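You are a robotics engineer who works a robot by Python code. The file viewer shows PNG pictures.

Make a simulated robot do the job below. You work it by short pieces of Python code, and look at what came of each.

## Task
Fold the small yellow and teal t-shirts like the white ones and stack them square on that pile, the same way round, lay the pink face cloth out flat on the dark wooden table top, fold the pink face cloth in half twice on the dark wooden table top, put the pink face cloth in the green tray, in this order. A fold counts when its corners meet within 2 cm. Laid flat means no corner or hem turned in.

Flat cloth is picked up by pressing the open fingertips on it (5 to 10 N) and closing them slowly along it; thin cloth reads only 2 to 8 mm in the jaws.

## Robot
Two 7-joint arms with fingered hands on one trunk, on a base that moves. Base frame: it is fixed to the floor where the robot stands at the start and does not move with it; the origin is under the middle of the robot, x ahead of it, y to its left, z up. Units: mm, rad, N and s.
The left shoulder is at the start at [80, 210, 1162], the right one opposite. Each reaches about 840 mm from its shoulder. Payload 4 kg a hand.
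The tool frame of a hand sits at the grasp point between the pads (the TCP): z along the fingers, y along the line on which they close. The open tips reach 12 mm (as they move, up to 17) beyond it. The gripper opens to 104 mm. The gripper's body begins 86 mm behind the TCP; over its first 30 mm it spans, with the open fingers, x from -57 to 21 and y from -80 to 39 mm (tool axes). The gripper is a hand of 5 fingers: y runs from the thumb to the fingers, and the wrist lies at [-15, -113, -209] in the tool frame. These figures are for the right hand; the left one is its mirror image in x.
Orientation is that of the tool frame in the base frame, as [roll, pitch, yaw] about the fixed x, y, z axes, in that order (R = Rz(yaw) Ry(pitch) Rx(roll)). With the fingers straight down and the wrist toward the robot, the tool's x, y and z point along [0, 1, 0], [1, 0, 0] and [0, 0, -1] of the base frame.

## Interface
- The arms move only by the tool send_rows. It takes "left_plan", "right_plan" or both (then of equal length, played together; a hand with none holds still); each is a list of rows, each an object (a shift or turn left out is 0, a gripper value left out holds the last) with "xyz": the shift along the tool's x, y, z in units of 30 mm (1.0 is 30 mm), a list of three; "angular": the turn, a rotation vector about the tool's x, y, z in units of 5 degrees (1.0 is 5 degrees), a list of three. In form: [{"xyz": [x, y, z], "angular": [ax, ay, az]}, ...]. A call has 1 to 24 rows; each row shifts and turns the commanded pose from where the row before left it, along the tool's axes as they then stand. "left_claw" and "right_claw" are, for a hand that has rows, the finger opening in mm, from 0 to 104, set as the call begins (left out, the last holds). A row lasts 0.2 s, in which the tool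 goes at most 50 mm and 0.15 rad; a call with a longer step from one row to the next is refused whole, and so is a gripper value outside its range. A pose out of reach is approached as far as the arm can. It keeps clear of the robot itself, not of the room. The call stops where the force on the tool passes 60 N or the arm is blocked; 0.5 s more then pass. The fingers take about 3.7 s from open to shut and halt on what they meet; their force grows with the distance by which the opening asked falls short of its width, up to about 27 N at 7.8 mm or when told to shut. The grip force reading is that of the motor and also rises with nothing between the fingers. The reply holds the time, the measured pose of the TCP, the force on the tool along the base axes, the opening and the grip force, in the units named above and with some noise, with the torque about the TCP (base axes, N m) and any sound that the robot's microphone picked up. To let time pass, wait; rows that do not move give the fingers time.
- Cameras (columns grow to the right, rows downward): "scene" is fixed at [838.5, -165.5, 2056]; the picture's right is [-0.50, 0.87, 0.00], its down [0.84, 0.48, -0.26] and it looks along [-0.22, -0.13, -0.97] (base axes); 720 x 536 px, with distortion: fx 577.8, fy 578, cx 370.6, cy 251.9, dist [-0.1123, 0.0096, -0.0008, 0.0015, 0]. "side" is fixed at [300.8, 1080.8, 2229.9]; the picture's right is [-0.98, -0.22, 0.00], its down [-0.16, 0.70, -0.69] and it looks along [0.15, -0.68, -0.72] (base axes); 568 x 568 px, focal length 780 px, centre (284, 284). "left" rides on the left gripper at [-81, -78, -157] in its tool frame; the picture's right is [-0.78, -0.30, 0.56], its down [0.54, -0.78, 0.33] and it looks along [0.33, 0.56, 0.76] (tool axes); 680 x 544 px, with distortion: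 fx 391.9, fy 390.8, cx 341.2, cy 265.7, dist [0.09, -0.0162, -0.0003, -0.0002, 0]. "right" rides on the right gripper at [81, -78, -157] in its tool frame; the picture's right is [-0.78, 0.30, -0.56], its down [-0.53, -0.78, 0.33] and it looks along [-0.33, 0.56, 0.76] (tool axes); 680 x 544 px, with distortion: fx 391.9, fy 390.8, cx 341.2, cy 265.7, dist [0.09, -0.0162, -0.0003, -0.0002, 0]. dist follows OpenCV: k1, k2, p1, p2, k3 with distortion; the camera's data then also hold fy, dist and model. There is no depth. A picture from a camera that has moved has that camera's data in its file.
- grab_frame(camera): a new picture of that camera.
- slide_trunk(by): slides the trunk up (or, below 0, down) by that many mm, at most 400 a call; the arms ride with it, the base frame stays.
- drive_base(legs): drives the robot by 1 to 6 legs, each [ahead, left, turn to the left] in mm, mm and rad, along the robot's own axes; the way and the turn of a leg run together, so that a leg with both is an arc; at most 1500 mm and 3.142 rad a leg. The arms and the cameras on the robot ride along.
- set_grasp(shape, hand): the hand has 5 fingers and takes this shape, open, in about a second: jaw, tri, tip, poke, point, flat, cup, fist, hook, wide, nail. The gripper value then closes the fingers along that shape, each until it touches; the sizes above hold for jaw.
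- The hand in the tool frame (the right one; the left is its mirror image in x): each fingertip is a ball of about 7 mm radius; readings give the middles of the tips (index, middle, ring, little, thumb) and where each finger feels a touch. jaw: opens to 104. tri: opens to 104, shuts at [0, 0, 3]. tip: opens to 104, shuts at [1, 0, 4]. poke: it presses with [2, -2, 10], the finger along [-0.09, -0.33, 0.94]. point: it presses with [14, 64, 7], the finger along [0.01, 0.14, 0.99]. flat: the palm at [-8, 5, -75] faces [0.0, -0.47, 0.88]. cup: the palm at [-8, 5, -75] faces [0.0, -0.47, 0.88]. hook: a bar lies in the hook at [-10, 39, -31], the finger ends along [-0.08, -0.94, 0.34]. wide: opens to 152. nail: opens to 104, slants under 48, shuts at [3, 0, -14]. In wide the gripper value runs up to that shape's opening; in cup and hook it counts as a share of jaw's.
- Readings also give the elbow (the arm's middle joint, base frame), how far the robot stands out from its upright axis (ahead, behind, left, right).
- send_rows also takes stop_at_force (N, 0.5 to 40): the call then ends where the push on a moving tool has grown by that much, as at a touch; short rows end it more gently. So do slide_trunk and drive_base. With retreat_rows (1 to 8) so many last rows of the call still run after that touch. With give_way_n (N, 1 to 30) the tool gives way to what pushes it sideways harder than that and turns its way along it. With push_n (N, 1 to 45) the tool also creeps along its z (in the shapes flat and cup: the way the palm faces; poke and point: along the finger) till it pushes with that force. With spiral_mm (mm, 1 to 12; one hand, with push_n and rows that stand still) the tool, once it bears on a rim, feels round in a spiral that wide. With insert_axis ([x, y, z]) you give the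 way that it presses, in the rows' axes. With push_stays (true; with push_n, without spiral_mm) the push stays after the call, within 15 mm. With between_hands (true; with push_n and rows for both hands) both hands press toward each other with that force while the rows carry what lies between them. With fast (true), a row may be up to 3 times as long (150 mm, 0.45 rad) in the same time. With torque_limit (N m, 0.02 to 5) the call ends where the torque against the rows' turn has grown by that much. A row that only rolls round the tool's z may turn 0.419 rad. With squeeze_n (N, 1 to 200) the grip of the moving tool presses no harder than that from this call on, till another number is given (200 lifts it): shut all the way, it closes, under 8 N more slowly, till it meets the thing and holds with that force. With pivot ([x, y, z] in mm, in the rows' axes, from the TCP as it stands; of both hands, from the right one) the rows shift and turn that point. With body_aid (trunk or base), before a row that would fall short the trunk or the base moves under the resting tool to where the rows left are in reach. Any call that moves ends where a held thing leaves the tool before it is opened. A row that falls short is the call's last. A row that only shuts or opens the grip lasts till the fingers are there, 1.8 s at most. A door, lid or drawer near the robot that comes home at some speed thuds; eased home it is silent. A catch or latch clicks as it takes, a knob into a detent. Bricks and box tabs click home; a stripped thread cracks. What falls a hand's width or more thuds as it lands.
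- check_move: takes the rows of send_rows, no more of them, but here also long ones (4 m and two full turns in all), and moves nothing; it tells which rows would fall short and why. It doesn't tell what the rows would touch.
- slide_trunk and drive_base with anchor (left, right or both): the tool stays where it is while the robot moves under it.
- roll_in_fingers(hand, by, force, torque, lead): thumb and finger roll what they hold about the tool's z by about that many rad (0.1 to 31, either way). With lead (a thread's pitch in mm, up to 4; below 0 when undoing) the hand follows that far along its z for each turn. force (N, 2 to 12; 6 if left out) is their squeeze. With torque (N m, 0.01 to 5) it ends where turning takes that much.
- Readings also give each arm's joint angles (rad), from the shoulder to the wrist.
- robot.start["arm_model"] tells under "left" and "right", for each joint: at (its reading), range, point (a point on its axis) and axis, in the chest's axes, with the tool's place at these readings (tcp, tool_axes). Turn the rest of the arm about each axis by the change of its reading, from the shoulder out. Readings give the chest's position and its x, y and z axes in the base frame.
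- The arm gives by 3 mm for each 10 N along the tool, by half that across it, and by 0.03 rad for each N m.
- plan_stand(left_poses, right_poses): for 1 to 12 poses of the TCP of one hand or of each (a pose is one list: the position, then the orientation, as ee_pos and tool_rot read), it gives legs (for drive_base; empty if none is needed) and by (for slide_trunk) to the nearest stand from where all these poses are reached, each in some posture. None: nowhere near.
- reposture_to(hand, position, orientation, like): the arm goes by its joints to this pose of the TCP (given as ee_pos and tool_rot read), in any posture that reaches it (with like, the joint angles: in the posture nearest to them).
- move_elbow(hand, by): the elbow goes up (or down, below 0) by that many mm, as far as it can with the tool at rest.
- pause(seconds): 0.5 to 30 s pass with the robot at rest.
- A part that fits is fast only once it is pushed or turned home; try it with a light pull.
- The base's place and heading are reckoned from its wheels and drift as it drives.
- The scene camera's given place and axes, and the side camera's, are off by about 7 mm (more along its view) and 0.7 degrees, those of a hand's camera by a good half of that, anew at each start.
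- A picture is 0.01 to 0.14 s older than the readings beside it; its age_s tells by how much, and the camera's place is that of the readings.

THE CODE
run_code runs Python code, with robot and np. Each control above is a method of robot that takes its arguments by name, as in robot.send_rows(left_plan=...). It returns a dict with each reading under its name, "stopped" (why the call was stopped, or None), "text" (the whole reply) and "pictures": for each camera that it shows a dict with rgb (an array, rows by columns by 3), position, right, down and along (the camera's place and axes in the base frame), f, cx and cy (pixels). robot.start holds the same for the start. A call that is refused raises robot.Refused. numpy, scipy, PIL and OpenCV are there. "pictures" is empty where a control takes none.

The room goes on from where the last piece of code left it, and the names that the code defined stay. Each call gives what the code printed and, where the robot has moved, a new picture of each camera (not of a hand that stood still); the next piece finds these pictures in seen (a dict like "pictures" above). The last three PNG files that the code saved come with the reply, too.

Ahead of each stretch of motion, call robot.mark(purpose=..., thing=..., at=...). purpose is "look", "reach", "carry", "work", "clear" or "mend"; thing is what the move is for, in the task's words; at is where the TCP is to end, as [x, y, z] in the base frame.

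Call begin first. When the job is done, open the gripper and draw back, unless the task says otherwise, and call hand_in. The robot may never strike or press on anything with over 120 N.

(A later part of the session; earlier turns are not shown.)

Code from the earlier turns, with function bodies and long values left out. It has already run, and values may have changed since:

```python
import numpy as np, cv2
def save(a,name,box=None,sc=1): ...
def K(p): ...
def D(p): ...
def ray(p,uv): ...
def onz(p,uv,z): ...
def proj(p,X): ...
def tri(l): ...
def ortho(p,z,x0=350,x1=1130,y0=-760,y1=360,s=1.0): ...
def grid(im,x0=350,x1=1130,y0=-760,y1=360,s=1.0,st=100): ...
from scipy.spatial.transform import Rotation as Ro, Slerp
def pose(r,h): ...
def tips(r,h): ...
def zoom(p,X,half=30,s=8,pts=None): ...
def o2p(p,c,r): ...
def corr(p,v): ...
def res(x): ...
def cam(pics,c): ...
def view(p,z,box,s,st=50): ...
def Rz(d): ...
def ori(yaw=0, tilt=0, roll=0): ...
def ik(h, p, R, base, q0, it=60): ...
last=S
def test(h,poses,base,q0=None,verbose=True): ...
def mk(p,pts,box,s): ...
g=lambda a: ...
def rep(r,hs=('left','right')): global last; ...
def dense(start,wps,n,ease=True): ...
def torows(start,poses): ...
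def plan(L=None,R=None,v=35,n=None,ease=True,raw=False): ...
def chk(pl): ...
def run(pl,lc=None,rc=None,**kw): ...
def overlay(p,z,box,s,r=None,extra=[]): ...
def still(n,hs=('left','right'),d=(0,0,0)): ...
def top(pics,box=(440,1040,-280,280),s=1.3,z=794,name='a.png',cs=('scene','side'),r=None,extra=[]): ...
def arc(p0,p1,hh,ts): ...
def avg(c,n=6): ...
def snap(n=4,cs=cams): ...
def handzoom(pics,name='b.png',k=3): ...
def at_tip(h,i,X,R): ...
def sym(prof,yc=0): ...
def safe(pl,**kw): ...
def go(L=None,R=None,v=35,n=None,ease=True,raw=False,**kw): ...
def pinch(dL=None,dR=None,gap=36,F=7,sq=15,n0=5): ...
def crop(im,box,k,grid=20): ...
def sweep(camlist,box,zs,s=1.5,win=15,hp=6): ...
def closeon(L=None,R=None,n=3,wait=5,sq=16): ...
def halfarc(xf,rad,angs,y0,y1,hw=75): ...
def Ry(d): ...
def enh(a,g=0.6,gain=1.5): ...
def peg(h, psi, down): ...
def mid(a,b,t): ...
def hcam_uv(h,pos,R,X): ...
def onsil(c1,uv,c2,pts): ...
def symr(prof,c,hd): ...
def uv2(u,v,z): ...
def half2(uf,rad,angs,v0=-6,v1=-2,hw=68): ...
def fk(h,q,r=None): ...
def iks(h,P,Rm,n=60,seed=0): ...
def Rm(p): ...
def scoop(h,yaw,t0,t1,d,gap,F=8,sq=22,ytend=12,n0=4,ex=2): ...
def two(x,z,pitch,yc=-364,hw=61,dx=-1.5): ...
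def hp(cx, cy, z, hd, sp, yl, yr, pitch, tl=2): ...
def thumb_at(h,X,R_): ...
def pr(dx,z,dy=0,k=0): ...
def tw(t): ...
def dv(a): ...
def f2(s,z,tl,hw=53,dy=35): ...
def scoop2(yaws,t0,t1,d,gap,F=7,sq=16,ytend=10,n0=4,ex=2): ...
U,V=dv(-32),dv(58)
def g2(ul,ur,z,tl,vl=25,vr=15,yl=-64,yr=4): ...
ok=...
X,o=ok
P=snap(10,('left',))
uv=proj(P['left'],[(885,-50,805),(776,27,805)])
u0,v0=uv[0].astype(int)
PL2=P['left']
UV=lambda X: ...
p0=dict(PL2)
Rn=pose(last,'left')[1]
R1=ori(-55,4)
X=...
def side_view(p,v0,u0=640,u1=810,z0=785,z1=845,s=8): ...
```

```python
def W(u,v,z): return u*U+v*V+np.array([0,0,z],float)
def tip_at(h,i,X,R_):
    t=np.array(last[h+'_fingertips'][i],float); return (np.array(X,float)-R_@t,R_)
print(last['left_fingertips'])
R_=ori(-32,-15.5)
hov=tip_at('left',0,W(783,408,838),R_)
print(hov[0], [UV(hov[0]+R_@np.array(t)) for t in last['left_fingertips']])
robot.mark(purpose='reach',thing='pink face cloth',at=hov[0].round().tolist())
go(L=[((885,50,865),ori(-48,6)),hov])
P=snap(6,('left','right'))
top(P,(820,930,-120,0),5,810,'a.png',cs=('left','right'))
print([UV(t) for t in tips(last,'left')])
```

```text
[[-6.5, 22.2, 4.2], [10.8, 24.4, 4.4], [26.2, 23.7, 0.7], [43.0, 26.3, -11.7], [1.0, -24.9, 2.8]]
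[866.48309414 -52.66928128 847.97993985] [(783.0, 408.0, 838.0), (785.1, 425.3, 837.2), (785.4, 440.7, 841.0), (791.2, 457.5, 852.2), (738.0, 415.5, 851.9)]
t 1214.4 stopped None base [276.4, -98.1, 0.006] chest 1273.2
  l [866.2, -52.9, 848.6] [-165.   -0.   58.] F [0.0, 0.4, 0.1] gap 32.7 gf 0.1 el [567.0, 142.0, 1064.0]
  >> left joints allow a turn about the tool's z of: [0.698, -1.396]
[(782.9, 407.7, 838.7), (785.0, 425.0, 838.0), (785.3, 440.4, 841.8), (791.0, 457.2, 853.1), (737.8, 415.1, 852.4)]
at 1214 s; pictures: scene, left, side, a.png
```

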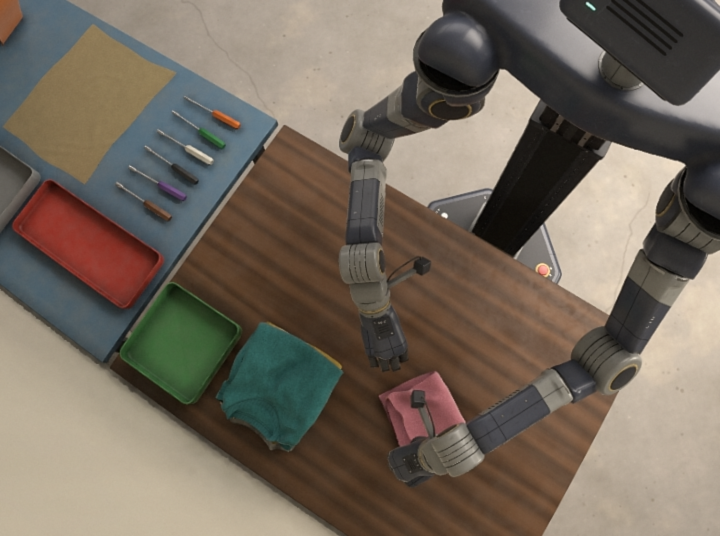

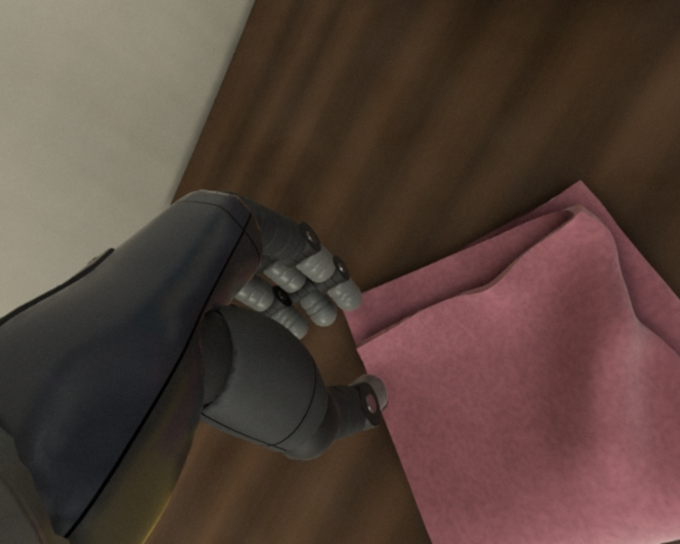

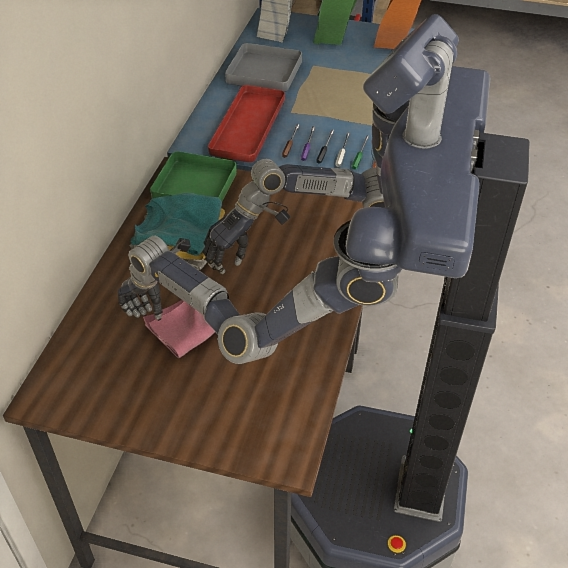

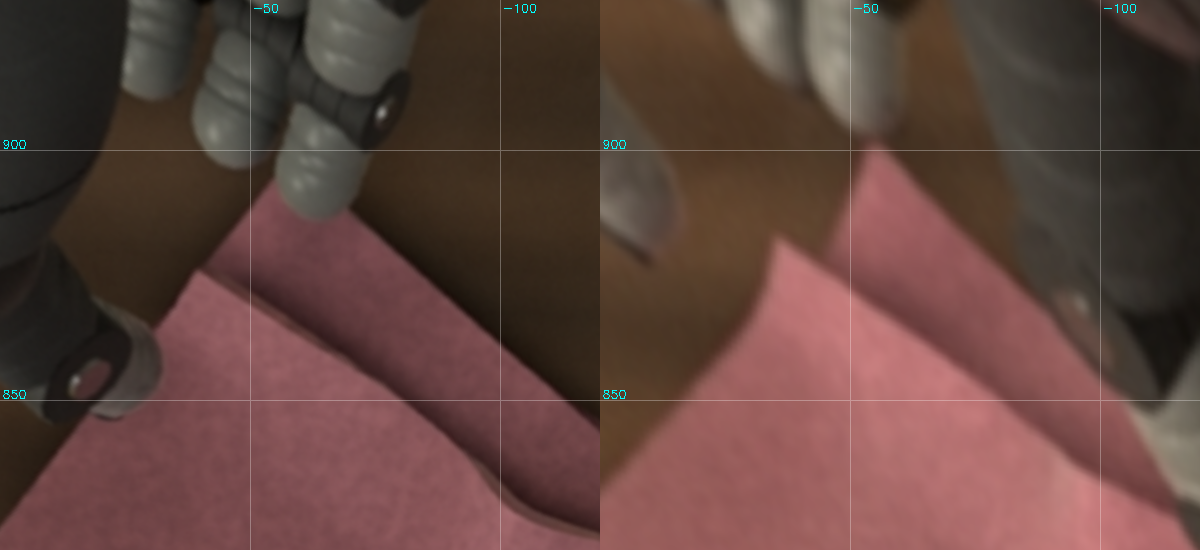

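```python
R_=ori(-32,-15.5)
tg=tip_at('left',0,W(783,401,804),R_)
robot.mark(purpose='work',thing='pink face cloth',at=tg[0].round().tolist())
go(L=[tg],n=5)
r=rep(robot.pause(seconds=0.5),('left',))
P=snap(6,('left','right'))
top(P,(820,930,-120,0),5,808,'a.png',cs=('left','right'))
print([UV(t) for t in tips(last,'left')])
```

```text
t 1215.6 stopped None base [276.4, -98.1, 0.006] chest 1273.2
  l [863.5, -58.4, 815.2] [-164.    0.   58.] F [0.7, 0.9, 2.3] gap 32.4 gf 0.0 el [563.0, 133.0, 1060.0]
  >> left joints allow a turn about the tool's z of: [0.698, -1.396]
t 1216.1 stopped None base [276.4, -98.1, 0.006] chest 1273.2
  l [863.5, -58.5, 815.1] [-165.    0.   58.] F [1.2, 1.0, 2.2] gap 32.7 gf 0.0 el [563.0, 134.0, 1060.0]
  >> left_mean force: [0.96, 0.92, 2.06] | right_mean force: [1.62, -1.21, 0.88]
[(783.6, 401.5, 805.2), (784.1, 419.2, 805.1), (785.9, 434.2, 808.1), (791.7, 451.0, 819.3), (738.5, 409.0, 819.0)]
at 1216 s; pictures: scene, left, side, a.png
```

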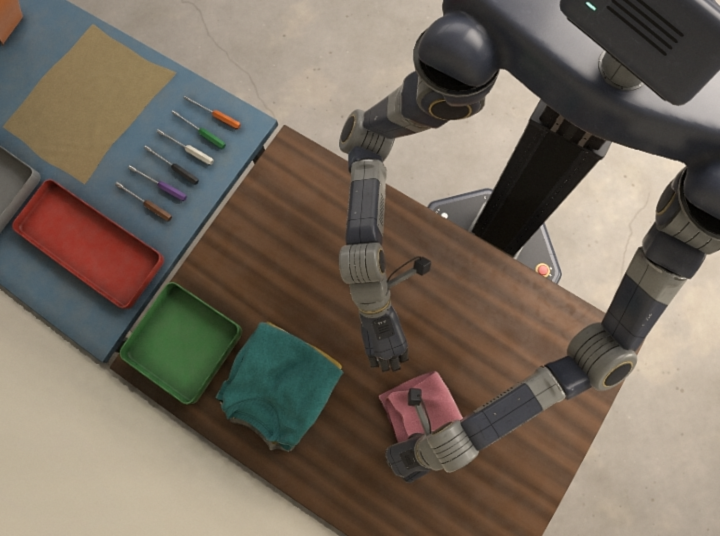

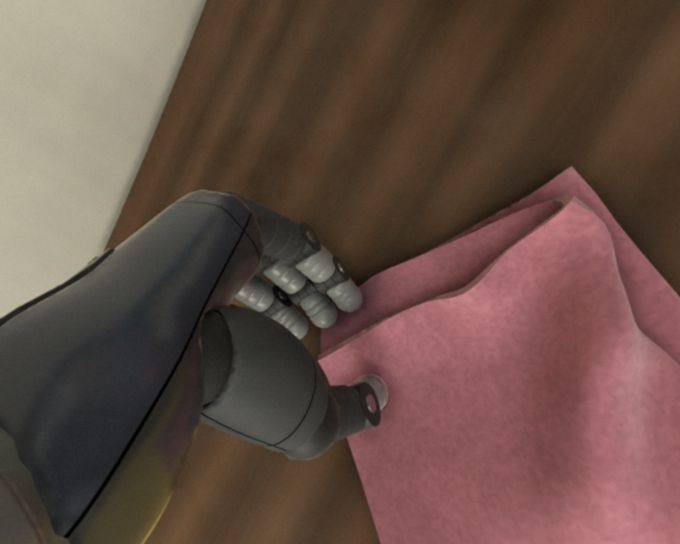

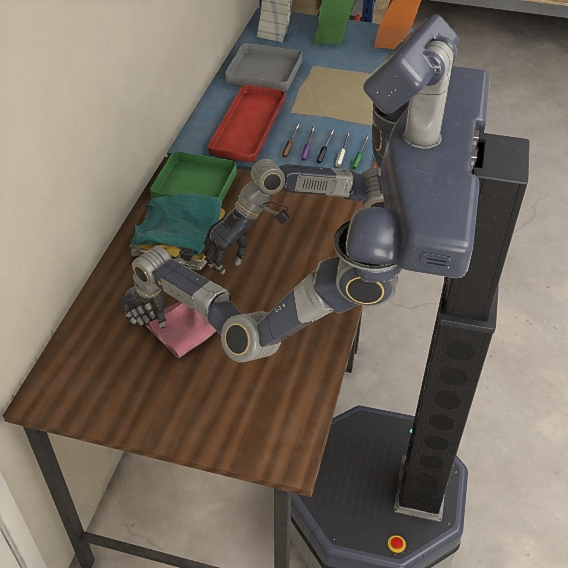

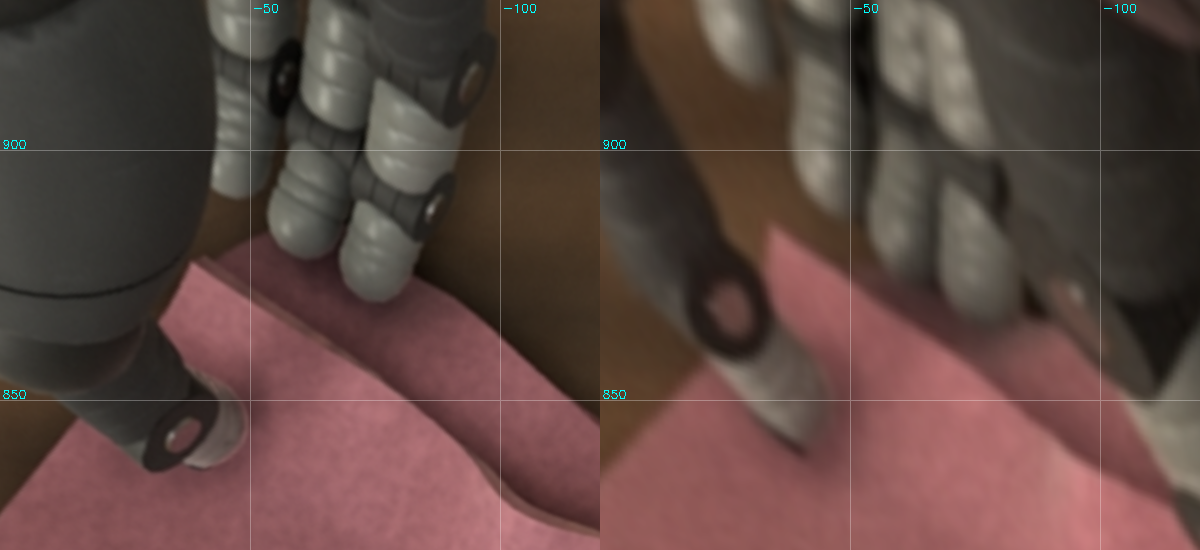

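```python
def shear_pose(g,Xi,zt,yaw=-32):
    ti=np.array([-6.5,g/2+6.3,4.2]); tt=np.array([1,-(g/2+8.5),2.8])
    best=min(np.arange(-40,10,0.1),key=lambda t:abs((ori(yaw,t)@(tt-ti))[2]+Xi[2]-zt))
    R_=ori(yaw,best); return (Xi-R_@ti,R_),best
Xi=W(783.5,401.5,804.2)
a,t=shear_pose(32.7,Xi,815.0); print(t)
go(L=[a],n=2)
b,t=shear_pose(26.5,Xi,815.0); print(t)
pl=plan(L=[b],n=1,ease=False); pl['left_plan']+=[{'xyz':[0,0,0]}]*2
run(pl,lc=26.5)
P=snap(6,('left','right'))
top(P,(820,930,-120,0),5,808,'a.png',cs=('left','right'))
print([UV(t) for t in tips(last,'left')])
```

```text
-11.399999999999594
t 1217.1 stopped None base [276.4, -98.1, 0.006] chest 1272.9
  l [862.1, -58.7, 813.2] [-168.    0.   58.] F [1.3, 0.6, 1.9] gap 31.2 gf 0.1 el [551.0, 145.0, 1049.0]
  >> left joints allow a turn about the tool's z of: [0.873, -1.396]
-13.19999999999962
t 1218.2 stopped None base [276.4, -98.1, 0.006] chest 1272.9
  l [865.4, -59.3, 813.0] [-167.   -0.   58.] F [-0.4, 1.1, 1.2] gap 18.9 gf 1.7 el [559.0, 140.0, 1055.0]
  >> left_mean force: [-0.97, 1.07, 1.18] | right_mean force: [-0.15, -0.23, -0.73] | left joints allow a turn about the tool's z of: [0.698, -1.396]
[(776.9, 402.2, 807.4), (780.9, 419.3, 805.8), (776.7, 435.4, 810.0), (781.9, 450.8, 821.3), (752.9, 408.3, 814.3)]
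at 1218 s; pictures: scene, left, side, a.png
```

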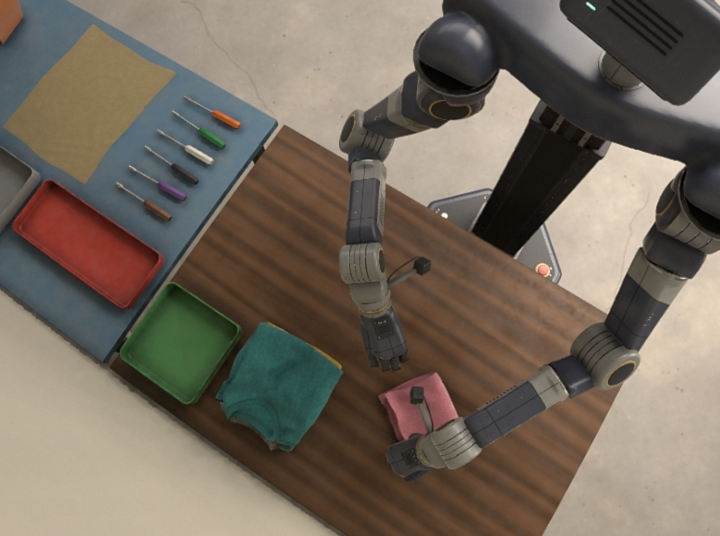

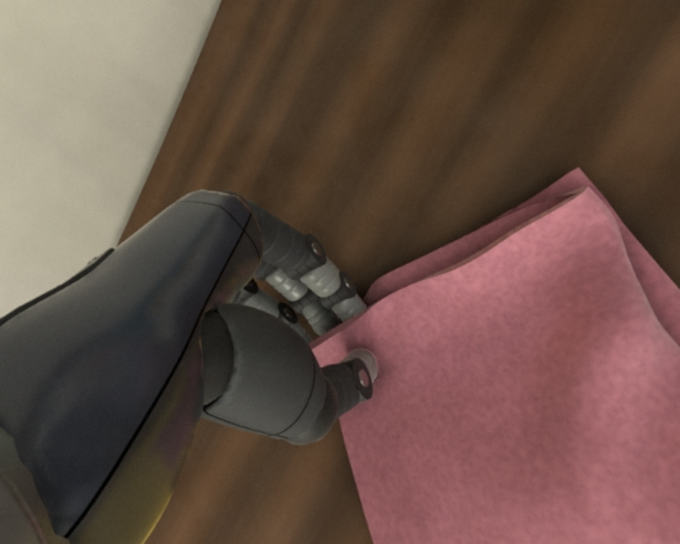

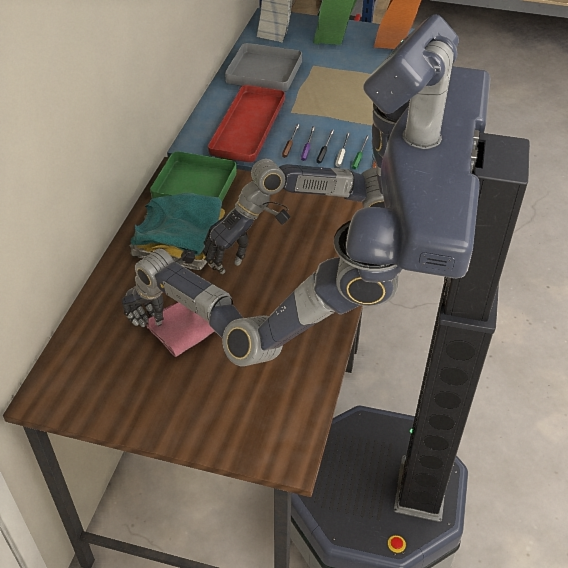

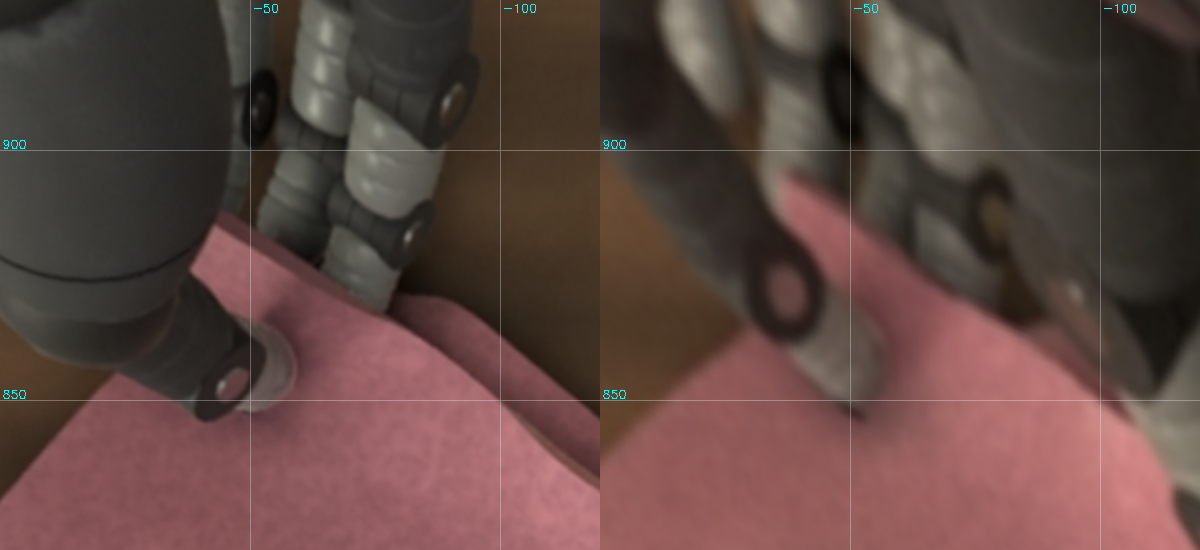

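```python
p,R_=pose(last,'left')
robot.mark(purpose='clear',thing='pink face cloth',at=(p+W(10,0,34)).round().tolist())
go(L=[(p+W(4,0,7),R_)],n=2,ease=False)
go(L=[(p+W(9,0,16),ori(-32,-8)),(p+W(10,0,36),ori(-32,-2))],n=4,lc=32)
P=snap(6,('left','right'))
top(P,(820,930,-120,0),5,812,'a.png',cs=('left','right'))
print([UV(t) for t in tips(last,'left')])
```

```text
t 1219.0 stopped None base [276.4, -98.1, 0.006] chest 1272.8
  l [868.3, -61.5, 818.9] [-167.   -0.   58.] F [0.2, 0.0, -1.6] gap 16.8 gf 0.6 el [562.0, 138.0, 1058.0]
  >> left joints allow a turn about the tool's z of: [0.698, -1.396]
t 1220.2 stopped None base [276.4, -98.1, 0.006] chest 1272.9
  l [874.1, -64.5, 849.2] [-178.    0.   58.] F [-0.3, 0.6, -1.7] gap 31.2 gf 0.1 el [532.0, 157.0, 1036.0]
  >> left joints allow a turn about the tool's z of: [1.047, -1.745]
[(798.1, 401.9, 845.3), (798.7, 419.6, 844.4), (798.6, 435.9, 848.8), (801.1, 451.8, 860.5), (751.5, 408.6, 847.6)]
at 1220 s; pictures: scene, left, side, a.png
```

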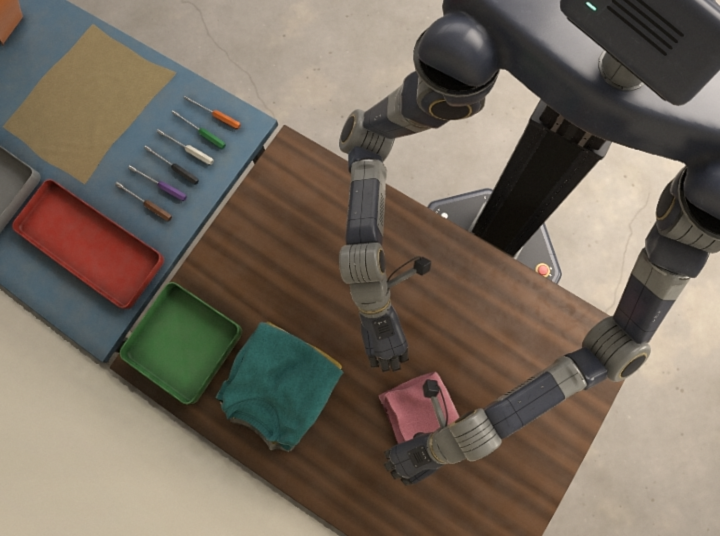

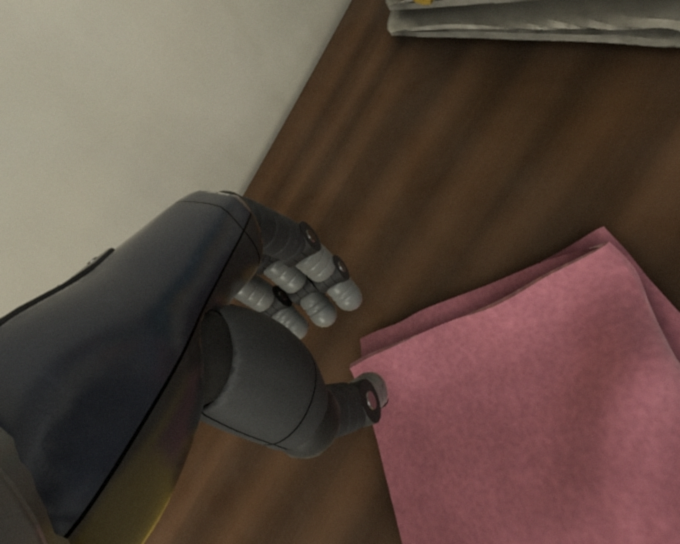

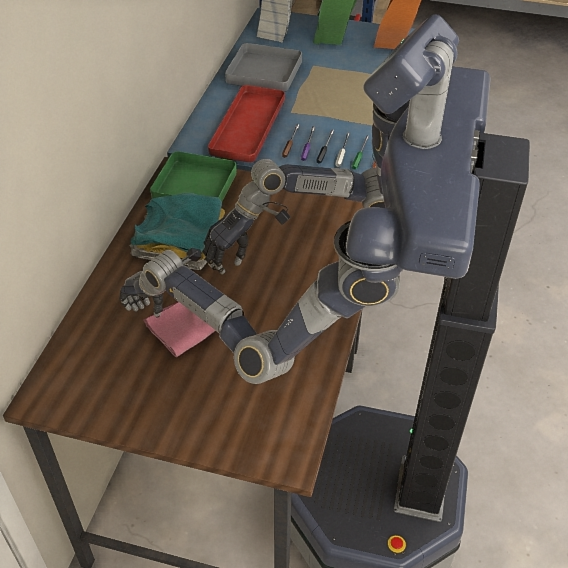

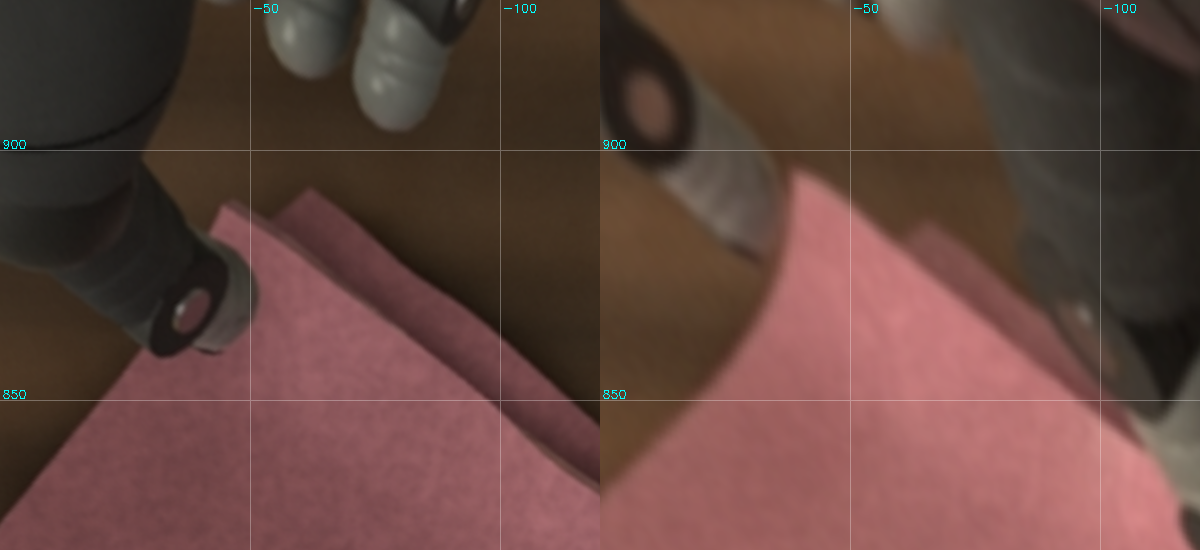

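```python
def cp(c,x,y,z): return proj(P[c],(x,y,z))[0]
for nm,a,b in[('3rd',(892.6,-62),(886,-65.5)),('4th',(889.8,-45.5),(897,-38.5))]:
    X,e=tri([(P['left'],cp('left',*a,812)),(P['right'],cp('right',*b,812))]); print(nm,X,e,UV(X))
print(P['left']['position'],P['right']['position'])
top(P,(690,930,-200,60),3,812,'a.png',cs=('left','right'))
```

```text
3rd [898.5 -59.9 801.9] [0.6, 0.6] (793.7, 425.3, 801.9)
4th [881.2 -48.3 825.3] [0.7, 0.7] (772.9, 426.0, 825.3)
[ 769.4  -95.  1009.4] [ 596.2 -209.9 1056.3]
at 1220 s; pictures: a.png
```

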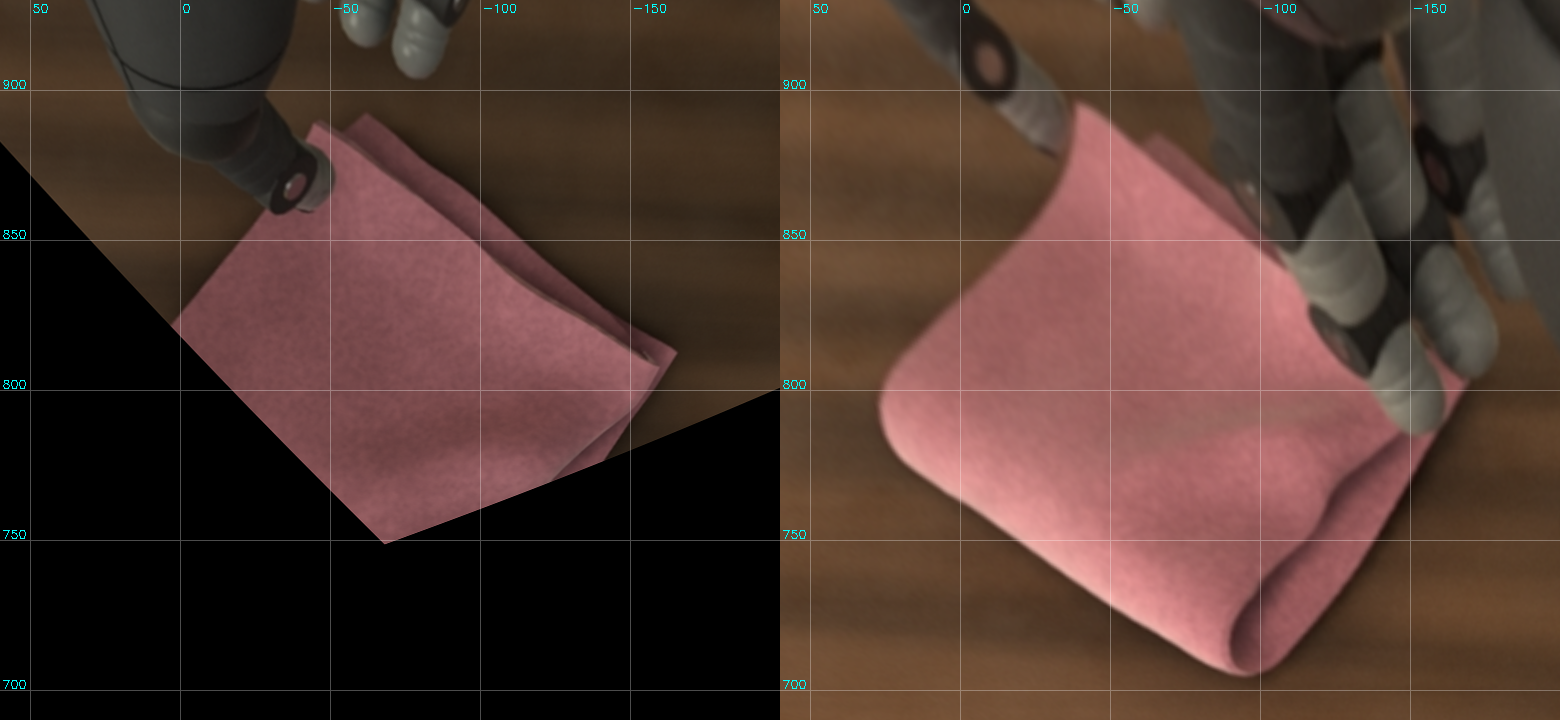

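```python
R_=ori(-32,2)
ws=[tip_at('left',4,W(*q),R_) for q in[(758,415,833),(766,416,822),(773,416,814),(777,416,809.5)]]
robot.mark(purpose='work',thing='pink face cloth',at=ws[-1][0].round().tolist())
go(L=ws,n=7)
r=rep(robot.pause(seconds=0.8),('left',))
P=snap(6,('left','right'))
top(P,(820,930,-120,0),5,808,'a.png',cs=('left','right'))
print([UV(t) for t in tips(last,'left')])
```

```text
t 1222.1 stopped None base [276.4, -98.1, 0.006] chest 1272.9
  l [899.9, -71.2, 813.9] [178.   0.  58.] F [-1.2, 1.1, 4.3] gap 31.8 gf 0.0 el [539.0, 146.0, 1040.0]
  >> left joints allow a turn about the tool's z of: [0.873, -1.571]
t 1222.9 stopped None base [276.4, -98.1, 0.006] chest 1272.9
  l [900.2, -71.2, 813.6] [178.   0.  58.] F [-1.0, 0.9, 3.3] gap 34.2 gf 0.0 el [539.0, 146.0, 1040.0]
  >> left_mean force: [-1.25, 1.04, 4.14] | right_mean force: [0.45, 1.07, 0.46]
[(824.0, 410.0, 811.2), (824.7, 427.7, 810.3), (824.3, 444.0, 814.6), (826.1, 459.9, 826.5), (777.3, 416.8, 810.6)]
at 1223 s; pictures: scene, left, side, a.png
```

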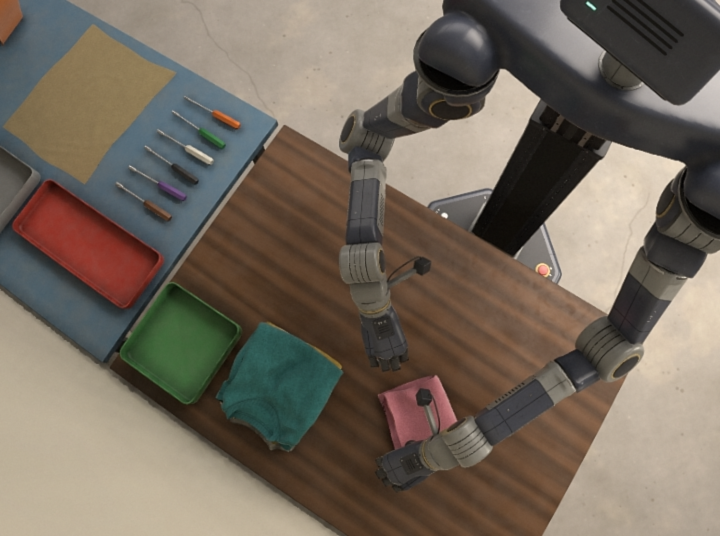

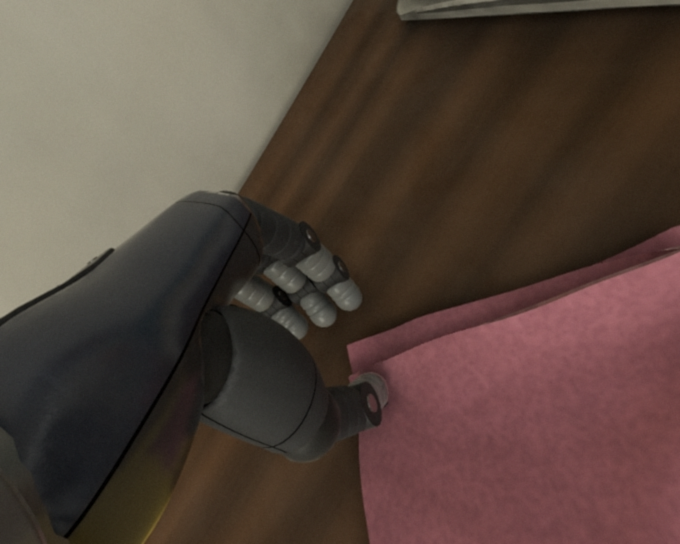

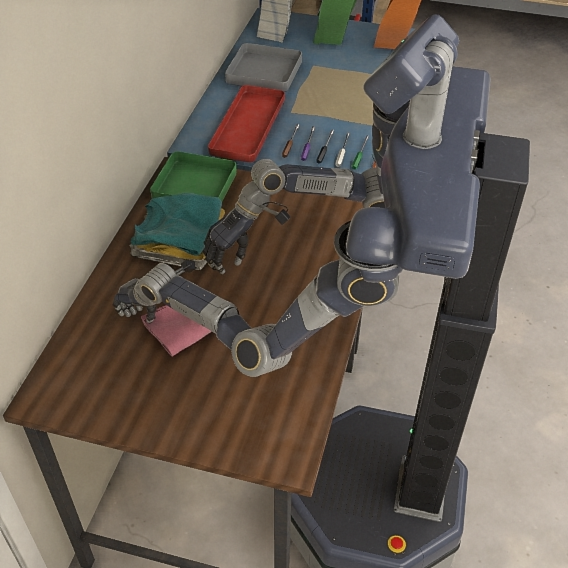

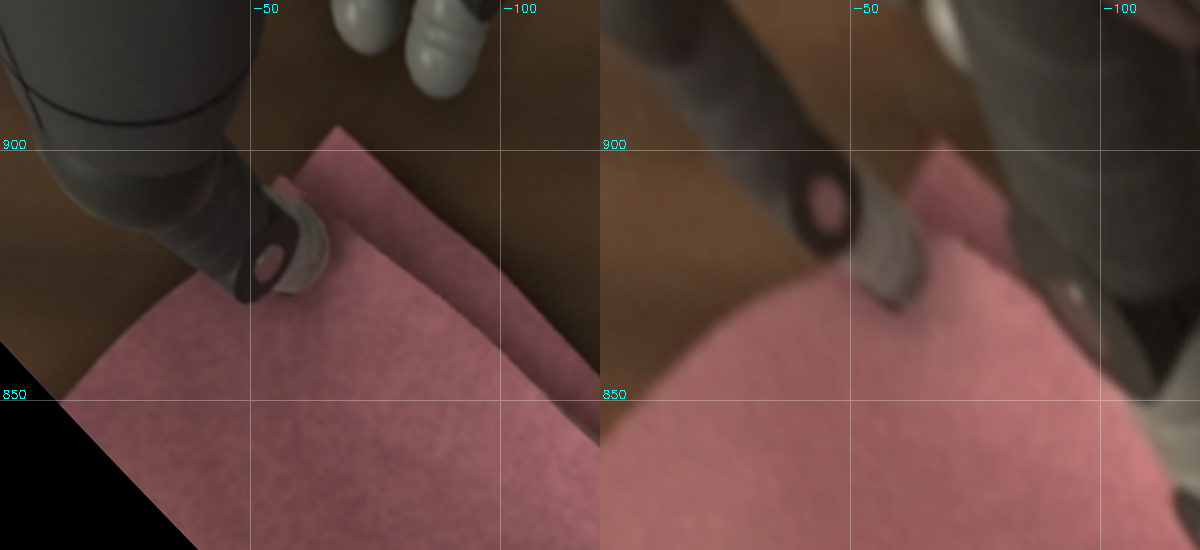

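```python
p,R_=pose(last,'left')
X=(905,118,828)
robot.mark(purpose='clear',thing='pink face cloth',at=list(X))
go(L=[(p+W(0,0,12),R_),(p+W(0,12,36),ori(-34,3)),((903,30,858),ori(-48,13)),(X,ori(-62,26))])
P=snap(10,('left','right','scene'))
save(side_view(P['left'],427,650,820),'a.png')
top(P,(660,960,-220,100),2.4,808,'c.png',cs=('scene','right'))
```

```text
t 1226.1 stopped None base [276.4, -98.1, 0.006] chest 1273.0
  l [904.3, 117.9, 826.5] [154.  -0.  28.] F [-1.1, 0.3, -1.0] gap 33.3 gf 0.0 el [556.0, 215.0, 1077.0]
  >> left joints allow a turn about the tool's z of: [0.0, -3.316]
at 1226 s; pictures: scene, left, side, a.png, c.png
```

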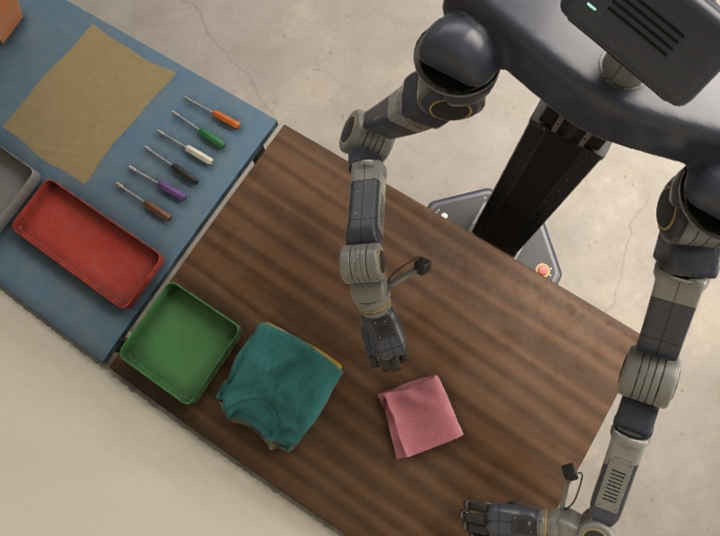

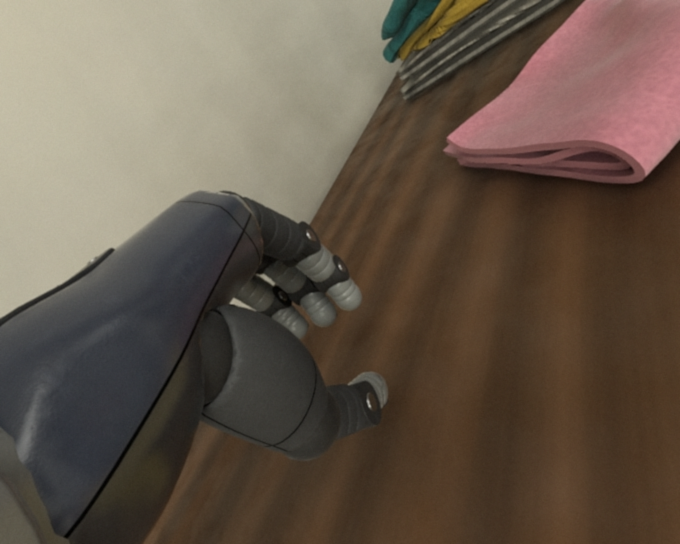

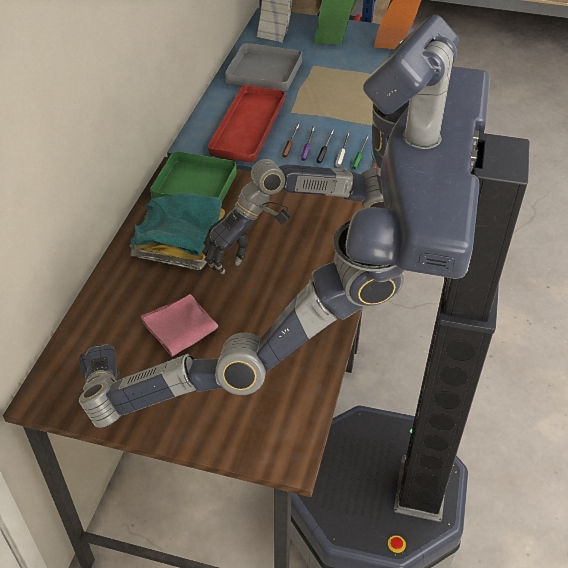

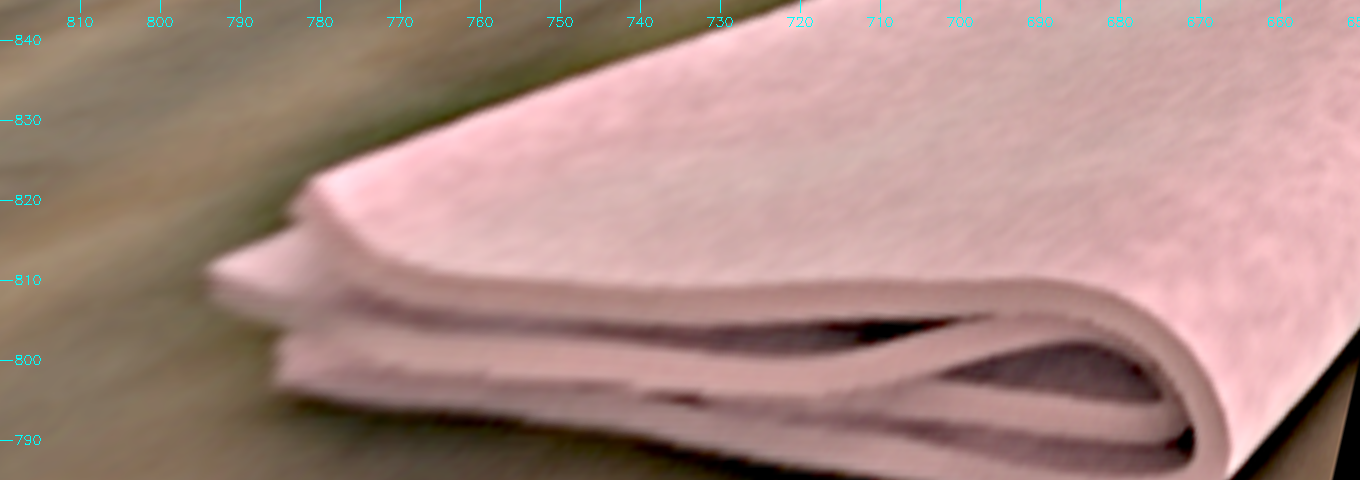

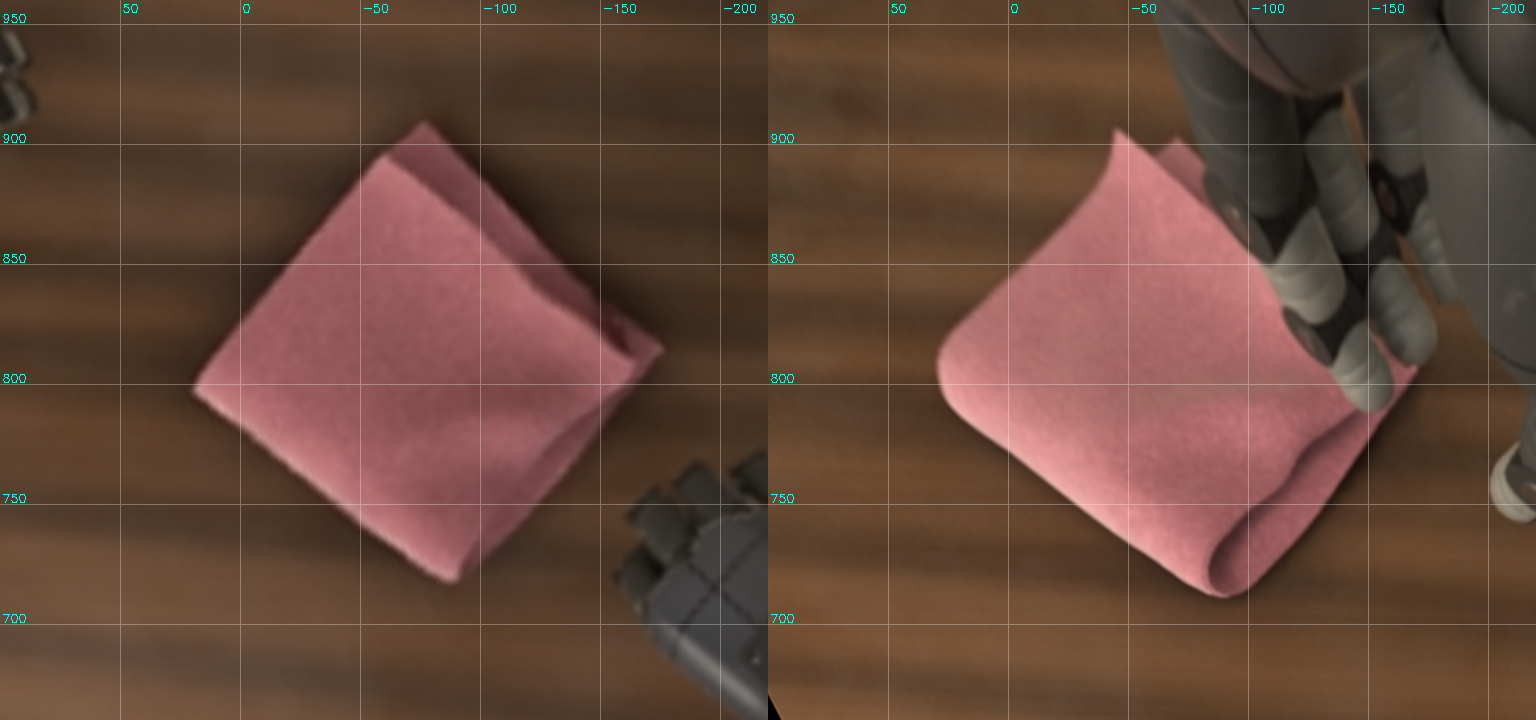

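```python
a=crop(enh(P['left']['rgb'],0.6,1.3),(430,115,500,180),10,10)
uvr=proj(P['right'],(897,-60,812))[0].astype(int); print(uvr)
b=crop(enh(P['right']['rgb'],0.6,1.3),(uvr[0]-35,uvr[1]-35,uvr[0]+35,uvr[1]+30),10,10)
save(np.hstack([a,b]),'a.png')
S=cam(P,'scene'); uvs=proj(S,(902,-68,812))[0].astype(int); print(uvs)
save(crop(enh(P['scene']['rgb'],0.7,1.2),(uvs[0]-22,uvs[1]-25,uvs[0]+25,uvs[1]+10),20,5),'b.png')
```

```text
[382 201]
[401 457]
at 1226 s; pictures: a.png, b.png
```

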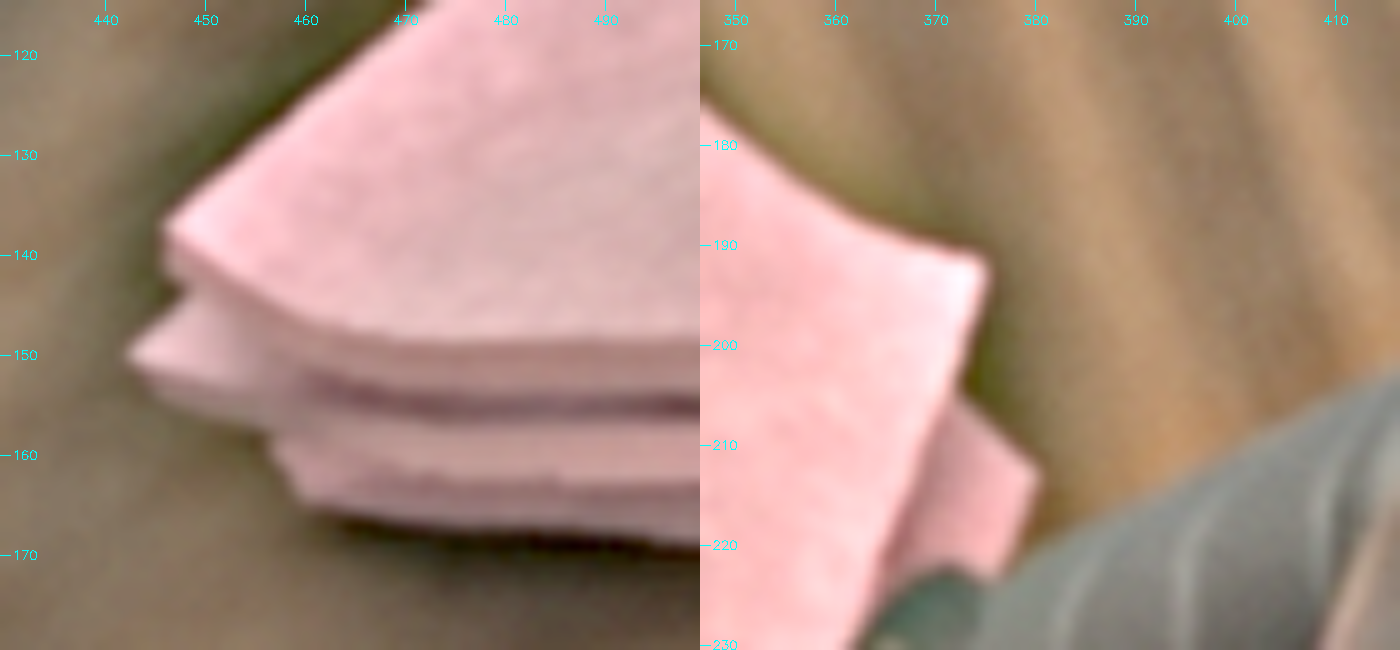

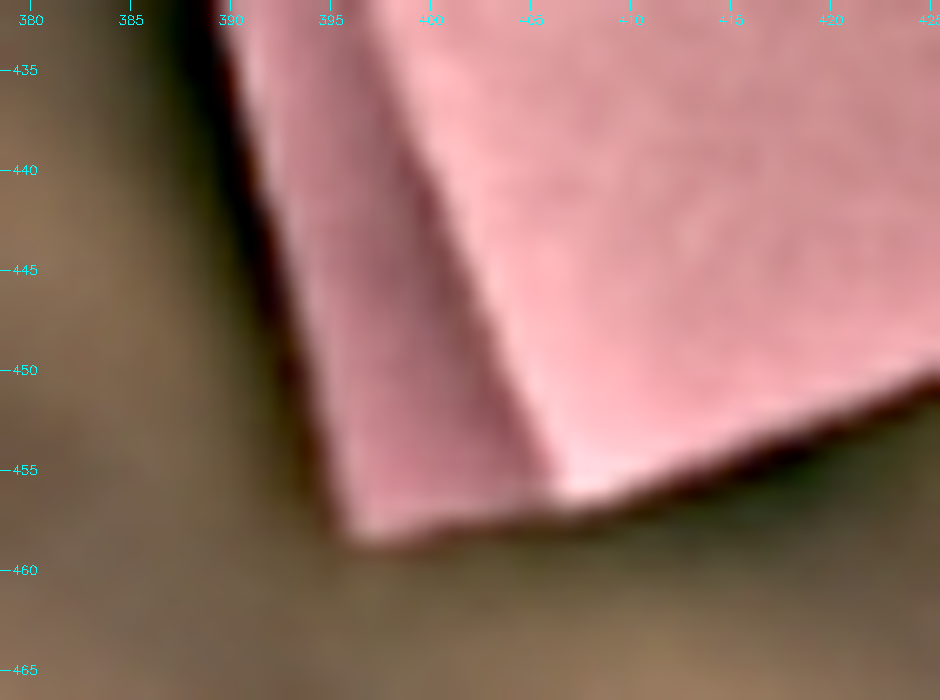

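```python
for nm,a,b,s in[('3rd',(442,150),(380.8,212.7),(395.6,459)),('4th',(445.7,137),(375.3,190.8),(406.3,457))]:
    X,e=tri([(P['left'],a),(P['right'],b)]); print(nm,X,e,UV(X),'scene',onz(S,s,X[2]).round(1))
for nm,a,z in[('1st bot',(460,164.7),792.5),('2nd top',(456.5,158),801)]:
    X=onz(P['left'],a,z); print(nm,X.round(1),UV(X))
```

```text
3rd [902.5 -68.2 804.8] [3.4, 3.4] (801.5, 420.4, 804.8) scene [911.6 -77.4 804.8]
4th [887.  -52.  820.3] [3.1, 3.1] (779.8, 425.9, 820.3) scene [896.2 -61.5 820.3]
1st bot [896.5 -62.6 792.5] (793.4, 422.0, 792.5)
2nd top [893.9 -58.5 801. ] (789.1, 424.1, 801.0)
at 1226 s; pictures: none, as the robot has not moved
```

```python
U=dv(-42); V=dv(48)
c3=np.array([904.5,-68,804.8]); c4=np.array([889,-52,820.3]); print(UV(c3),UV(c4))
u3,v3,_=UV(c3)
R_=ori(-42,-13)
hov=tip_at('left',0,W(u3-4,v3-24,836),R_)
robot.mark(purpose='reach',thing='pink face cloth',at=hov[0].round().tolist())
go(L=[((892,45,866),ori(-52,7)),hov])
P=snap(6,('left','right'))
def uvview(p,z,box,s=6,pts=[]):
    u0,u1,v0,v1=box
    vv,uu=np.meshgrid(np.arange(v1,v0,-1/s),np.arange(u1,u0,-1/s))
    X=uu[...,None]*U+vv[...,None]*V+np.array([0,0,z])
    uv=proj(p,X.reshape(-1,3)).reshape(*uu.shape,2).astype(np.float32)
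    im=cv2.remap(enh(p['rgb'],.7,1.3),uv[...,0],uv[...,1],cv2.INTER_CUBIC)
    for u in range(-(-u0//10)*10,u1,10): y=int((u1-u)*s); cv2.line(im,(0,y),(12,y),(0,255,255),1); cv2.putText(im,str(u),(14,y+4),0,.45,(0,255,255),1)
    for v in range(-(-v0//10)*10,v1,10): x=int((v1-v)*s); cv2.line(im,(x,0),(x,12),(0,255,255),1); cv2.putText(im,str(v),(x-14,26),0,.45,(0,255,255),1)
    for X in pts: a,b,_=UV(X); cv2.circle(im,(int((v1-b)*s),int((u1-a)*s)),4,(0,0,255),-1)
    return im
box=(int(u3)-80,int(u3)+25,int(v3)-90,int(v3)+25)
save(np.hstack([uvview(P['left'],z,box,6,tips(last,'left')[[0,1,4]]) for z in(805,818)]),'a.png')
print([UV(t) for t in tips(last,'left')],UV(P['left']['position']))
```

```text
(717.7, 554.7, 804.8) (695.5, 556.2, 820.3)
t 1228.7 stopped None base [276.4, -98.1, 0.006] chest 1272.8
  l [873.7, -64.3, 845.3] [-167.    0.   48.] F [-0.5, 0.8, -0.1] gap 33.3 gf 0.0 el [580.0, 152.0, 1080.0]
  >> left joints allow a turn about the tool's z of: [0.698, -1.571]
[(713.9, 530.2, 837.2), (714.2, 547.9, 836.2), (715.3, 563.6, 839.9), (719.6, 580.1, 851.5), (667.9, 536.6, 847.4)] (651.2, 456.1, 1016.5)
at 1229 s; pictures: scene, left, side, a.png
```

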